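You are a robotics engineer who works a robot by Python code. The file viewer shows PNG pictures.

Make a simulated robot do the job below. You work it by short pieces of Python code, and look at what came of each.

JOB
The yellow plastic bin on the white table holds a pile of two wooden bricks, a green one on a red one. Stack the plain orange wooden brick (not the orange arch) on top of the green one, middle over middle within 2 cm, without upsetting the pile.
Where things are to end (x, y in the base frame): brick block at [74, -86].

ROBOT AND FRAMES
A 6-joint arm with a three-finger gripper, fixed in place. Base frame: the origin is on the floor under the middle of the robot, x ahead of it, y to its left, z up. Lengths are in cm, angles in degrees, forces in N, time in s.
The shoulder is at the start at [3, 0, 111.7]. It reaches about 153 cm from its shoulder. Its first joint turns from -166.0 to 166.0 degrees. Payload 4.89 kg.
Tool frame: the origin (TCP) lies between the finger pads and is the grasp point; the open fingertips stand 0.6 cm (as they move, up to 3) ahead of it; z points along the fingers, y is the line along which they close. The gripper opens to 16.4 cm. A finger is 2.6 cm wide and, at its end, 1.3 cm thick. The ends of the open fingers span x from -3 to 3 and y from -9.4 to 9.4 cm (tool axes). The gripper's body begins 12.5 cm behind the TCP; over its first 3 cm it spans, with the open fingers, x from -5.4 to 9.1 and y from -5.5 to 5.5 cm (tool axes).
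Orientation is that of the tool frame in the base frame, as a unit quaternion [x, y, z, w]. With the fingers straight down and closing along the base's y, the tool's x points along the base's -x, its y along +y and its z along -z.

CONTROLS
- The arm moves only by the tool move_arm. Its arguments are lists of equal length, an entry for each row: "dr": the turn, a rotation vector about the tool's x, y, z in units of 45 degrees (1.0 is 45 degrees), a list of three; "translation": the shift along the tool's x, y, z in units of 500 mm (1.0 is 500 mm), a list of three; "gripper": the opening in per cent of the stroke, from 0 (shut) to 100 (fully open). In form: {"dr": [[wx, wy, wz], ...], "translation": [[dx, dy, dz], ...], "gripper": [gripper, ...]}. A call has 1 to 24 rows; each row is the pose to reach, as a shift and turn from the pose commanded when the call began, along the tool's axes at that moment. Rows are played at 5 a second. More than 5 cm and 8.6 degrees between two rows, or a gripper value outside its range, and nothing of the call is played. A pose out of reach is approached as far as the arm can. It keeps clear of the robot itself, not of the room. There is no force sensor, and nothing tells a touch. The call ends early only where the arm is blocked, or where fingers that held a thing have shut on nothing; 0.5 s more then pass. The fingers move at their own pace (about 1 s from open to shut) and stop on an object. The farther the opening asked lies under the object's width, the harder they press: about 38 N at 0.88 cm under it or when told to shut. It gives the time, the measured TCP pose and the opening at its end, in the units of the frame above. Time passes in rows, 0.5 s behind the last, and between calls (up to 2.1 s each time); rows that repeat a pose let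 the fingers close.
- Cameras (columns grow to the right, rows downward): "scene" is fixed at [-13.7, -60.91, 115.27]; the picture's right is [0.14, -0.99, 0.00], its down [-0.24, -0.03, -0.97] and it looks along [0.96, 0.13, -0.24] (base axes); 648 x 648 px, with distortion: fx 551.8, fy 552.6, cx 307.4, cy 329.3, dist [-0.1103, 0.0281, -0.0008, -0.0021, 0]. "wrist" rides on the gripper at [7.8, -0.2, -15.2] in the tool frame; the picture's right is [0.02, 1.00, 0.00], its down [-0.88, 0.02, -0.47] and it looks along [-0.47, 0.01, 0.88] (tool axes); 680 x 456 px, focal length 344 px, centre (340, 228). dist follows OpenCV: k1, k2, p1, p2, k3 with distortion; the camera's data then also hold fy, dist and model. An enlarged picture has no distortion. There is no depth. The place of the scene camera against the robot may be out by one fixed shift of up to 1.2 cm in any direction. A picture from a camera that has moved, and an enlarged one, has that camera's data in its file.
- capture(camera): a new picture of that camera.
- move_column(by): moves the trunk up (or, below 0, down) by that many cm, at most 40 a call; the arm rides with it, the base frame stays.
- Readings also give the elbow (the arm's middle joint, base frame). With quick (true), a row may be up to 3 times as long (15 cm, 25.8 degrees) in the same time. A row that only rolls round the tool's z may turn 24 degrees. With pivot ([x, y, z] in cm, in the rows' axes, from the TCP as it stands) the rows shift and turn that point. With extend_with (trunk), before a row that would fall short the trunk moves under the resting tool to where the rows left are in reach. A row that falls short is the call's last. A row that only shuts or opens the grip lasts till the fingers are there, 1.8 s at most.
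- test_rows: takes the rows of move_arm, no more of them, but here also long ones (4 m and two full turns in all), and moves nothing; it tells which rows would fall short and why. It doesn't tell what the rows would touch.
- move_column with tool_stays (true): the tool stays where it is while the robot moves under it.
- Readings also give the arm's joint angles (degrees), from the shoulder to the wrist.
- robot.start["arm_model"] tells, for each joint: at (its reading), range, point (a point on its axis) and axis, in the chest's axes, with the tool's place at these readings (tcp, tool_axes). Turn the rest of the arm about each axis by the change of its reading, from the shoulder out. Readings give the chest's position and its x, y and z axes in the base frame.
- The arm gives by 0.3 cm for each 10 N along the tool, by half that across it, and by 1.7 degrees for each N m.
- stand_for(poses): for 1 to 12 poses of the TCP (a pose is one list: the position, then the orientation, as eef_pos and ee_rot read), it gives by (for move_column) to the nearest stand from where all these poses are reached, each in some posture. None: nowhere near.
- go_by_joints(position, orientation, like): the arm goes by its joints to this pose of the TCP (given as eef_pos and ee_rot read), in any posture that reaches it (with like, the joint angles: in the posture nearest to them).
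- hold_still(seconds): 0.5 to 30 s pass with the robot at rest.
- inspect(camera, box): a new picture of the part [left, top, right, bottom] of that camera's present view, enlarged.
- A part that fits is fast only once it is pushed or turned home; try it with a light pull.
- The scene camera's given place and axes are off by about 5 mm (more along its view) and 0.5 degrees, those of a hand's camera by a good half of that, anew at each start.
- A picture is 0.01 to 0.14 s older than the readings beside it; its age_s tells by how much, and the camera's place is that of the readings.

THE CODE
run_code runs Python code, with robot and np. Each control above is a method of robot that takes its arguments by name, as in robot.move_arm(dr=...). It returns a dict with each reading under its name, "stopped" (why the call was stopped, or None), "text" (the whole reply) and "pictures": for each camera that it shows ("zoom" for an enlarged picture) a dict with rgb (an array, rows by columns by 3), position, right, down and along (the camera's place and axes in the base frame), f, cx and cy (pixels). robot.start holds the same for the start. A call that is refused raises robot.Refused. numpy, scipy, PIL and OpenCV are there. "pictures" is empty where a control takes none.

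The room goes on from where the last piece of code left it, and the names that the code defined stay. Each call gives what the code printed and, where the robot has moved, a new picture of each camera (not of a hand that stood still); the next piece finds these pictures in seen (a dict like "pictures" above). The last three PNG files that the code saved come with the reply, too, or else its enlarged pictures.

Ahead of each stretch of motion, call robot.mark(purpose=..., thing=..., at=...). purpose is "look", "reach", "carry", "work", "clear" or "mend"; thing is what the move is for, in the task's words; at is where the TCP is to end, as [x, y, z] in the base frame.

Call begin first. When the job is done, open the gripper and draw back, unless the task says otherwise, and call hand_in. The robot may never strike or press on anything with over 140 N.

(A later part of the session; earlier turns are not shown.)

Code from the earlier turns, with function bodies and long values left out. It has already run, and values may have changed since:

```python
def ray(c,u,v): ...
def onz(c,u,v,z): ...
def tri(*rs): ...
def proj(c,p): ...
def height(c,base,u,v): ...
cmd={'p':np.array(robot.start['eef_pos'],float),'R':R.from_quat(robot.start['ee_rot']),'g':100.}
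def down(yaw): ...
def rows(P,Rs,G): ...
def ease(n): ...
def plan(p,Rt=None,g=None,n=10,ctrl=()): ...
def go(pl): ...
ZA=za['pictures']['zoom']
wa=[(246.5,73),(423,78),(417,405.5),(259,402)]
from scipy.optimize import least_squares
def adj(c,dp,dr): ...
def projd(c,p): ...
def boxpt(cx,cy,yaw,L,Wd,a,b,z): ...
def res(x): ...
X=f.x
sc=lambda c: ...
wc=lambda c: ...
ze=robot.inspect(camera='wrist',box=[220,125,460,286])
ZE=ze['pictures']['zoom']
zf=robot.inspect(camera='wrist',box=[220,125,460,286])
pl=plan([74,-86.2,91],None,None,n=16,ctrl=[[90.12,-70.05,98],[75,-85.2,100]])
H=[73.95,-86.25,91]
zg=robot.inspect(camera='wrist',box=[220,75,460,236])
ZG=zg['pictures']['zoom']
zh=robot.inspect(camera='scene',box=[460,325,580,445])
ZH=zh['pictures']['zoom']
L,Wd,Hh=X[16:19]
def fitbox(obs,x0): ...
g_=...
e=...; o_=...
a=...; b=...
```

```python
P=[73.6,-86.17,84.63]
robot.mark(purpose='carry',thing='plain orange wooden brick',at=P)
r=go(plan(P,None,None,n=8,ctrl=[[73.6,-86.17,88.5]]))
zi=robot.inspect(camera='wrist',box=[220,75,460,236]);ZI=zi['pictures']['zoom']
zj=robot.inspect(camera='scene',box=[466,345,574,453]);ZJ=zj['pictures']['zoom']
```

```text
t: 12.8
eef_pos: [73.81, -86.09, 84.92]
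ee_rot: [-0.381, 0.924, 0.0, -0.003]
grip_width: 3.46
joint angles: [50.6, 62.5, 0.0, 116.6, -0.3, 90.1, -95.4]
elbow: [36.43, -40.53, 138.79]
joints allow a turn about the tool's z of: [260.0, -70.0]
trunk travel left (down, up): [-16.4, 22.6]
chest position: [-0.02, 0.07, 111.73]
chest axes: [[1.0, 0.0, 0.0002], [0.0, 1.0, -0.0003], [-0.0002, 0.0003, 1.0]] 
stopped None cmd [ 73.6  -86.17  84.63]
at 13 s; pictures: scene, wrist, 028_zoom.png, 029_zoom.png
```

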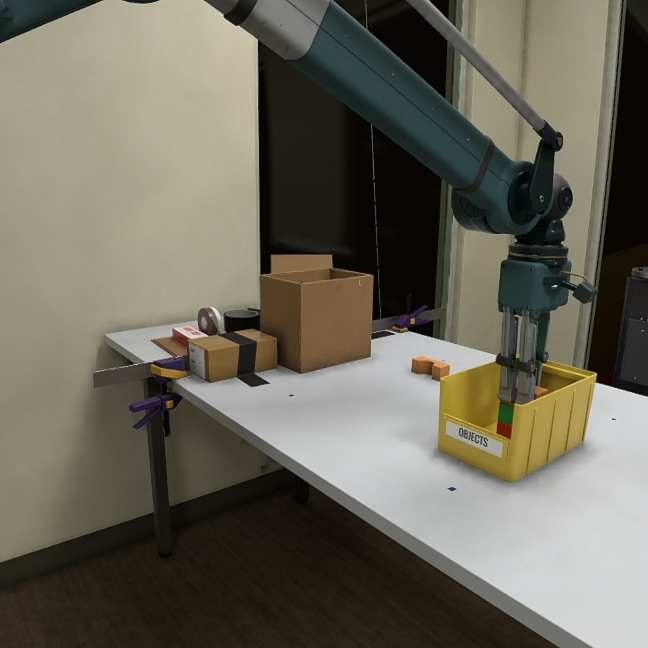

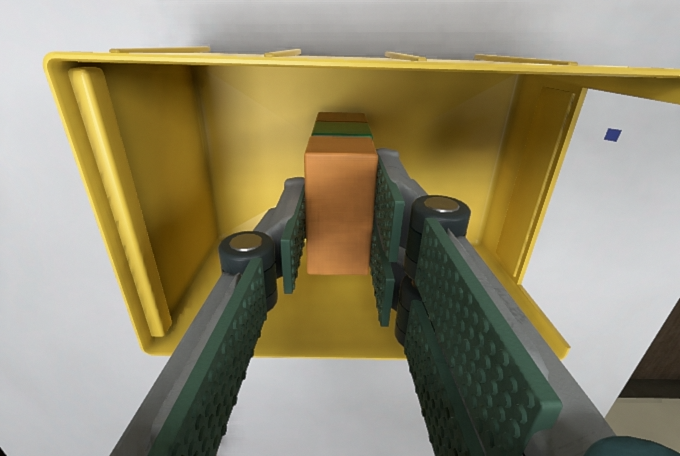

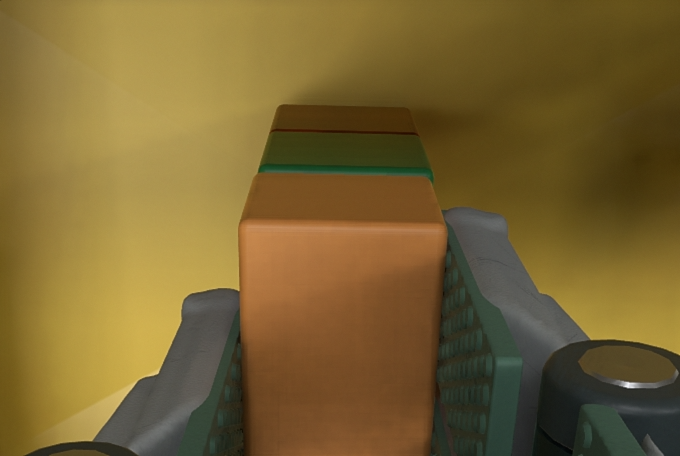

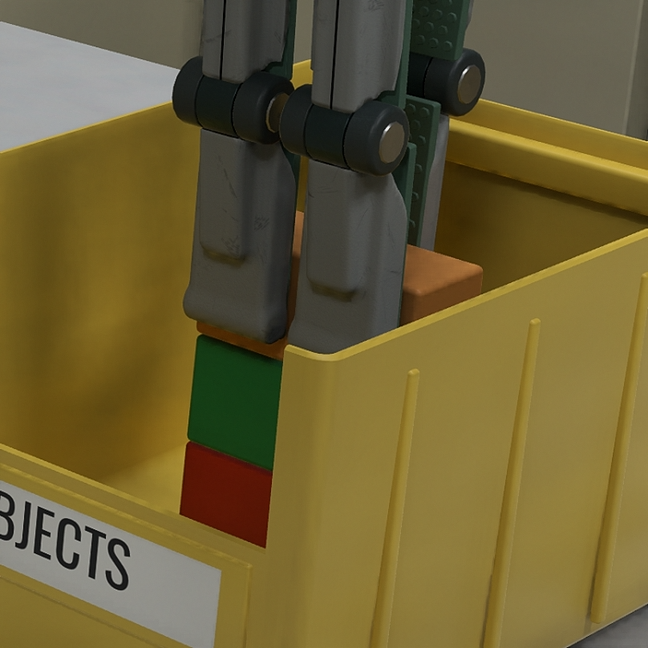

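```python
U=[73.6,-86.17,102]
robot.mark(purpose='clear',thing='plain orange wooden brick',at=U)
up=plan(U,None,None,n=8)
r=go(([cmd['p']]+up[0],[cmd['R']]+up[1],[48.]*9))
zk=robot.inspect(camera='wrist',box=[250,70,430,191]);ZK=zk['pictures']['zoom']
zl=robot.inspect(camera='scene',box=[466,345,574,453]);ZL=zl['pictures']['zoom']
```

```text
t: 15.9
eef_pos: [73.56, -86.19, 102.05]
ee_rot: [-0.381, 0.925, 0.003, 0.0]
grip_width: 7.86
joint angles: [50.7, 55.1, 0.0, 104.6, 0.0, 90.3, -95.5]
elbow: [33.55, -37.45, 145.62]
joints allow a turn about the tool's z of: [260.0, -70.0]
trunk travel left (down, up): [-16.4, 22.6]
chest position: [0.01, 0.04, 111.72]
chest axes: [[1.0, 0.0, -0.0001], [0.0, 1.0, 0.0], [0.0001, 0.0, 1.0]] 
stopped None cmd [ 73.6  -86.17 102.  ]
at 16 s; pictures: scene, wrist, 032_zoom.png, 033_zoom.png
```

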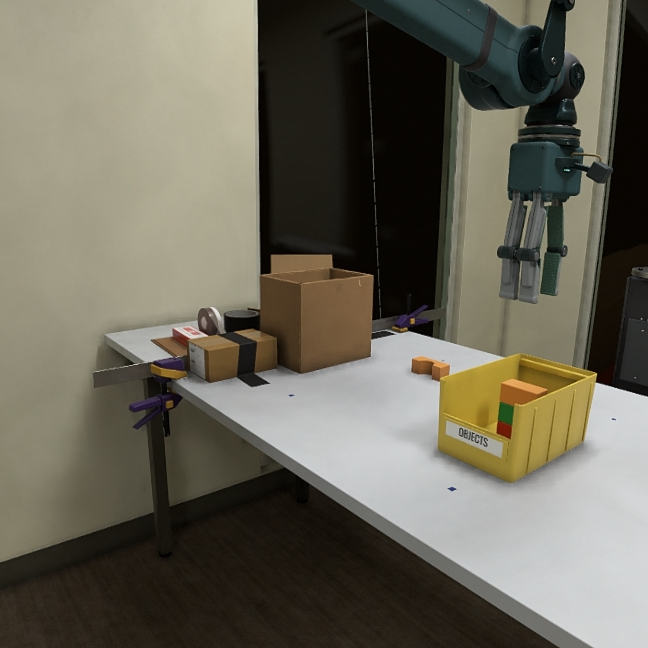

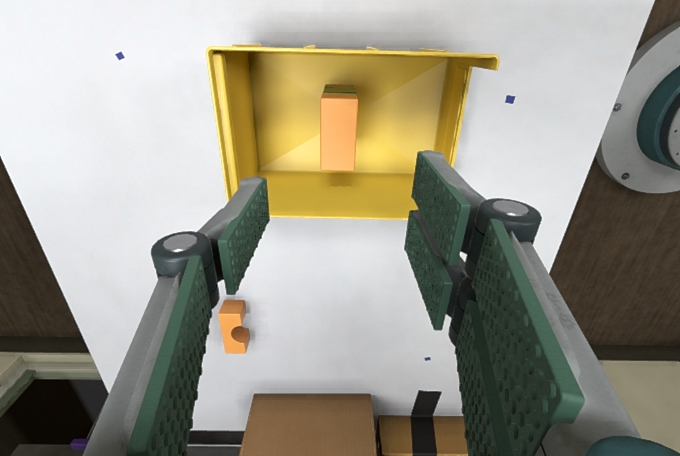

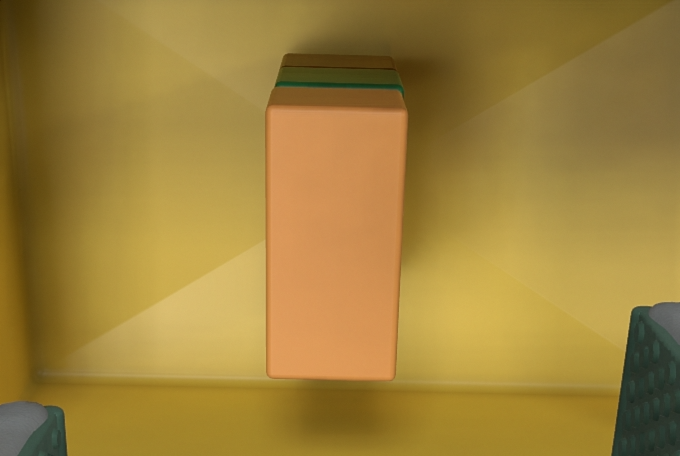

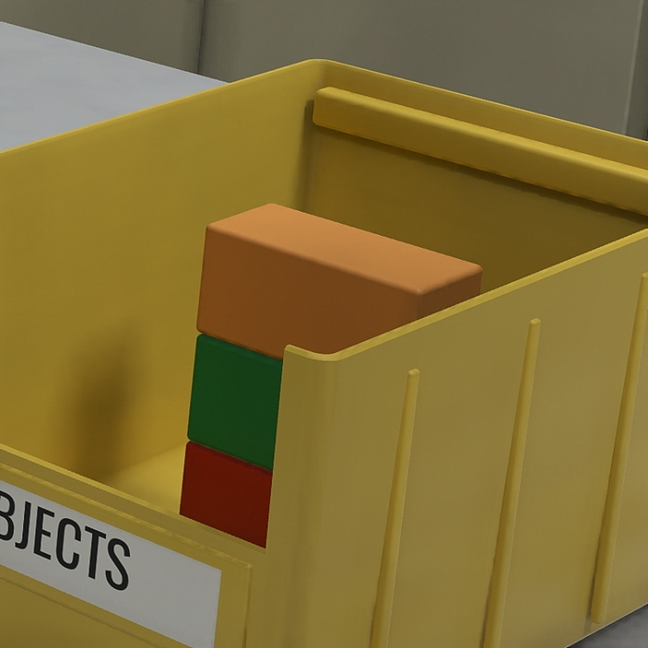

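```python
o2,e=fitbox([(wc(ZK),(-1,-1,0),(265,105)),(wc(ZK),(-1,1,0),(408,108)),(wc(ZK),(1,1,0),(396,380)),(wc(ZK),(1,-1,0),(267,378)),
 (sc(ZL),(1,1,0),(206,226)),(sc(ZL),(1,-1,0),(272,203)),(sc(ZL),(-1,-1,0),(483,266)),(sc(ZL),(-1,1,0),(419,293))],[74,-86,45,85])
print('orange',o2,'green',g_,'offset',np.linalg.norm(o2[:2]-g_[:2]))
```

```text
orange [ 73.72 -86.19  44.88  84.81] green [ 73.44 -86.21  44.75  81.45] offset 0.28104432135538654
at 16 s; pictures: none, as the robot has not moved
```

Request:
hand_in()

```text
Handed in.
```

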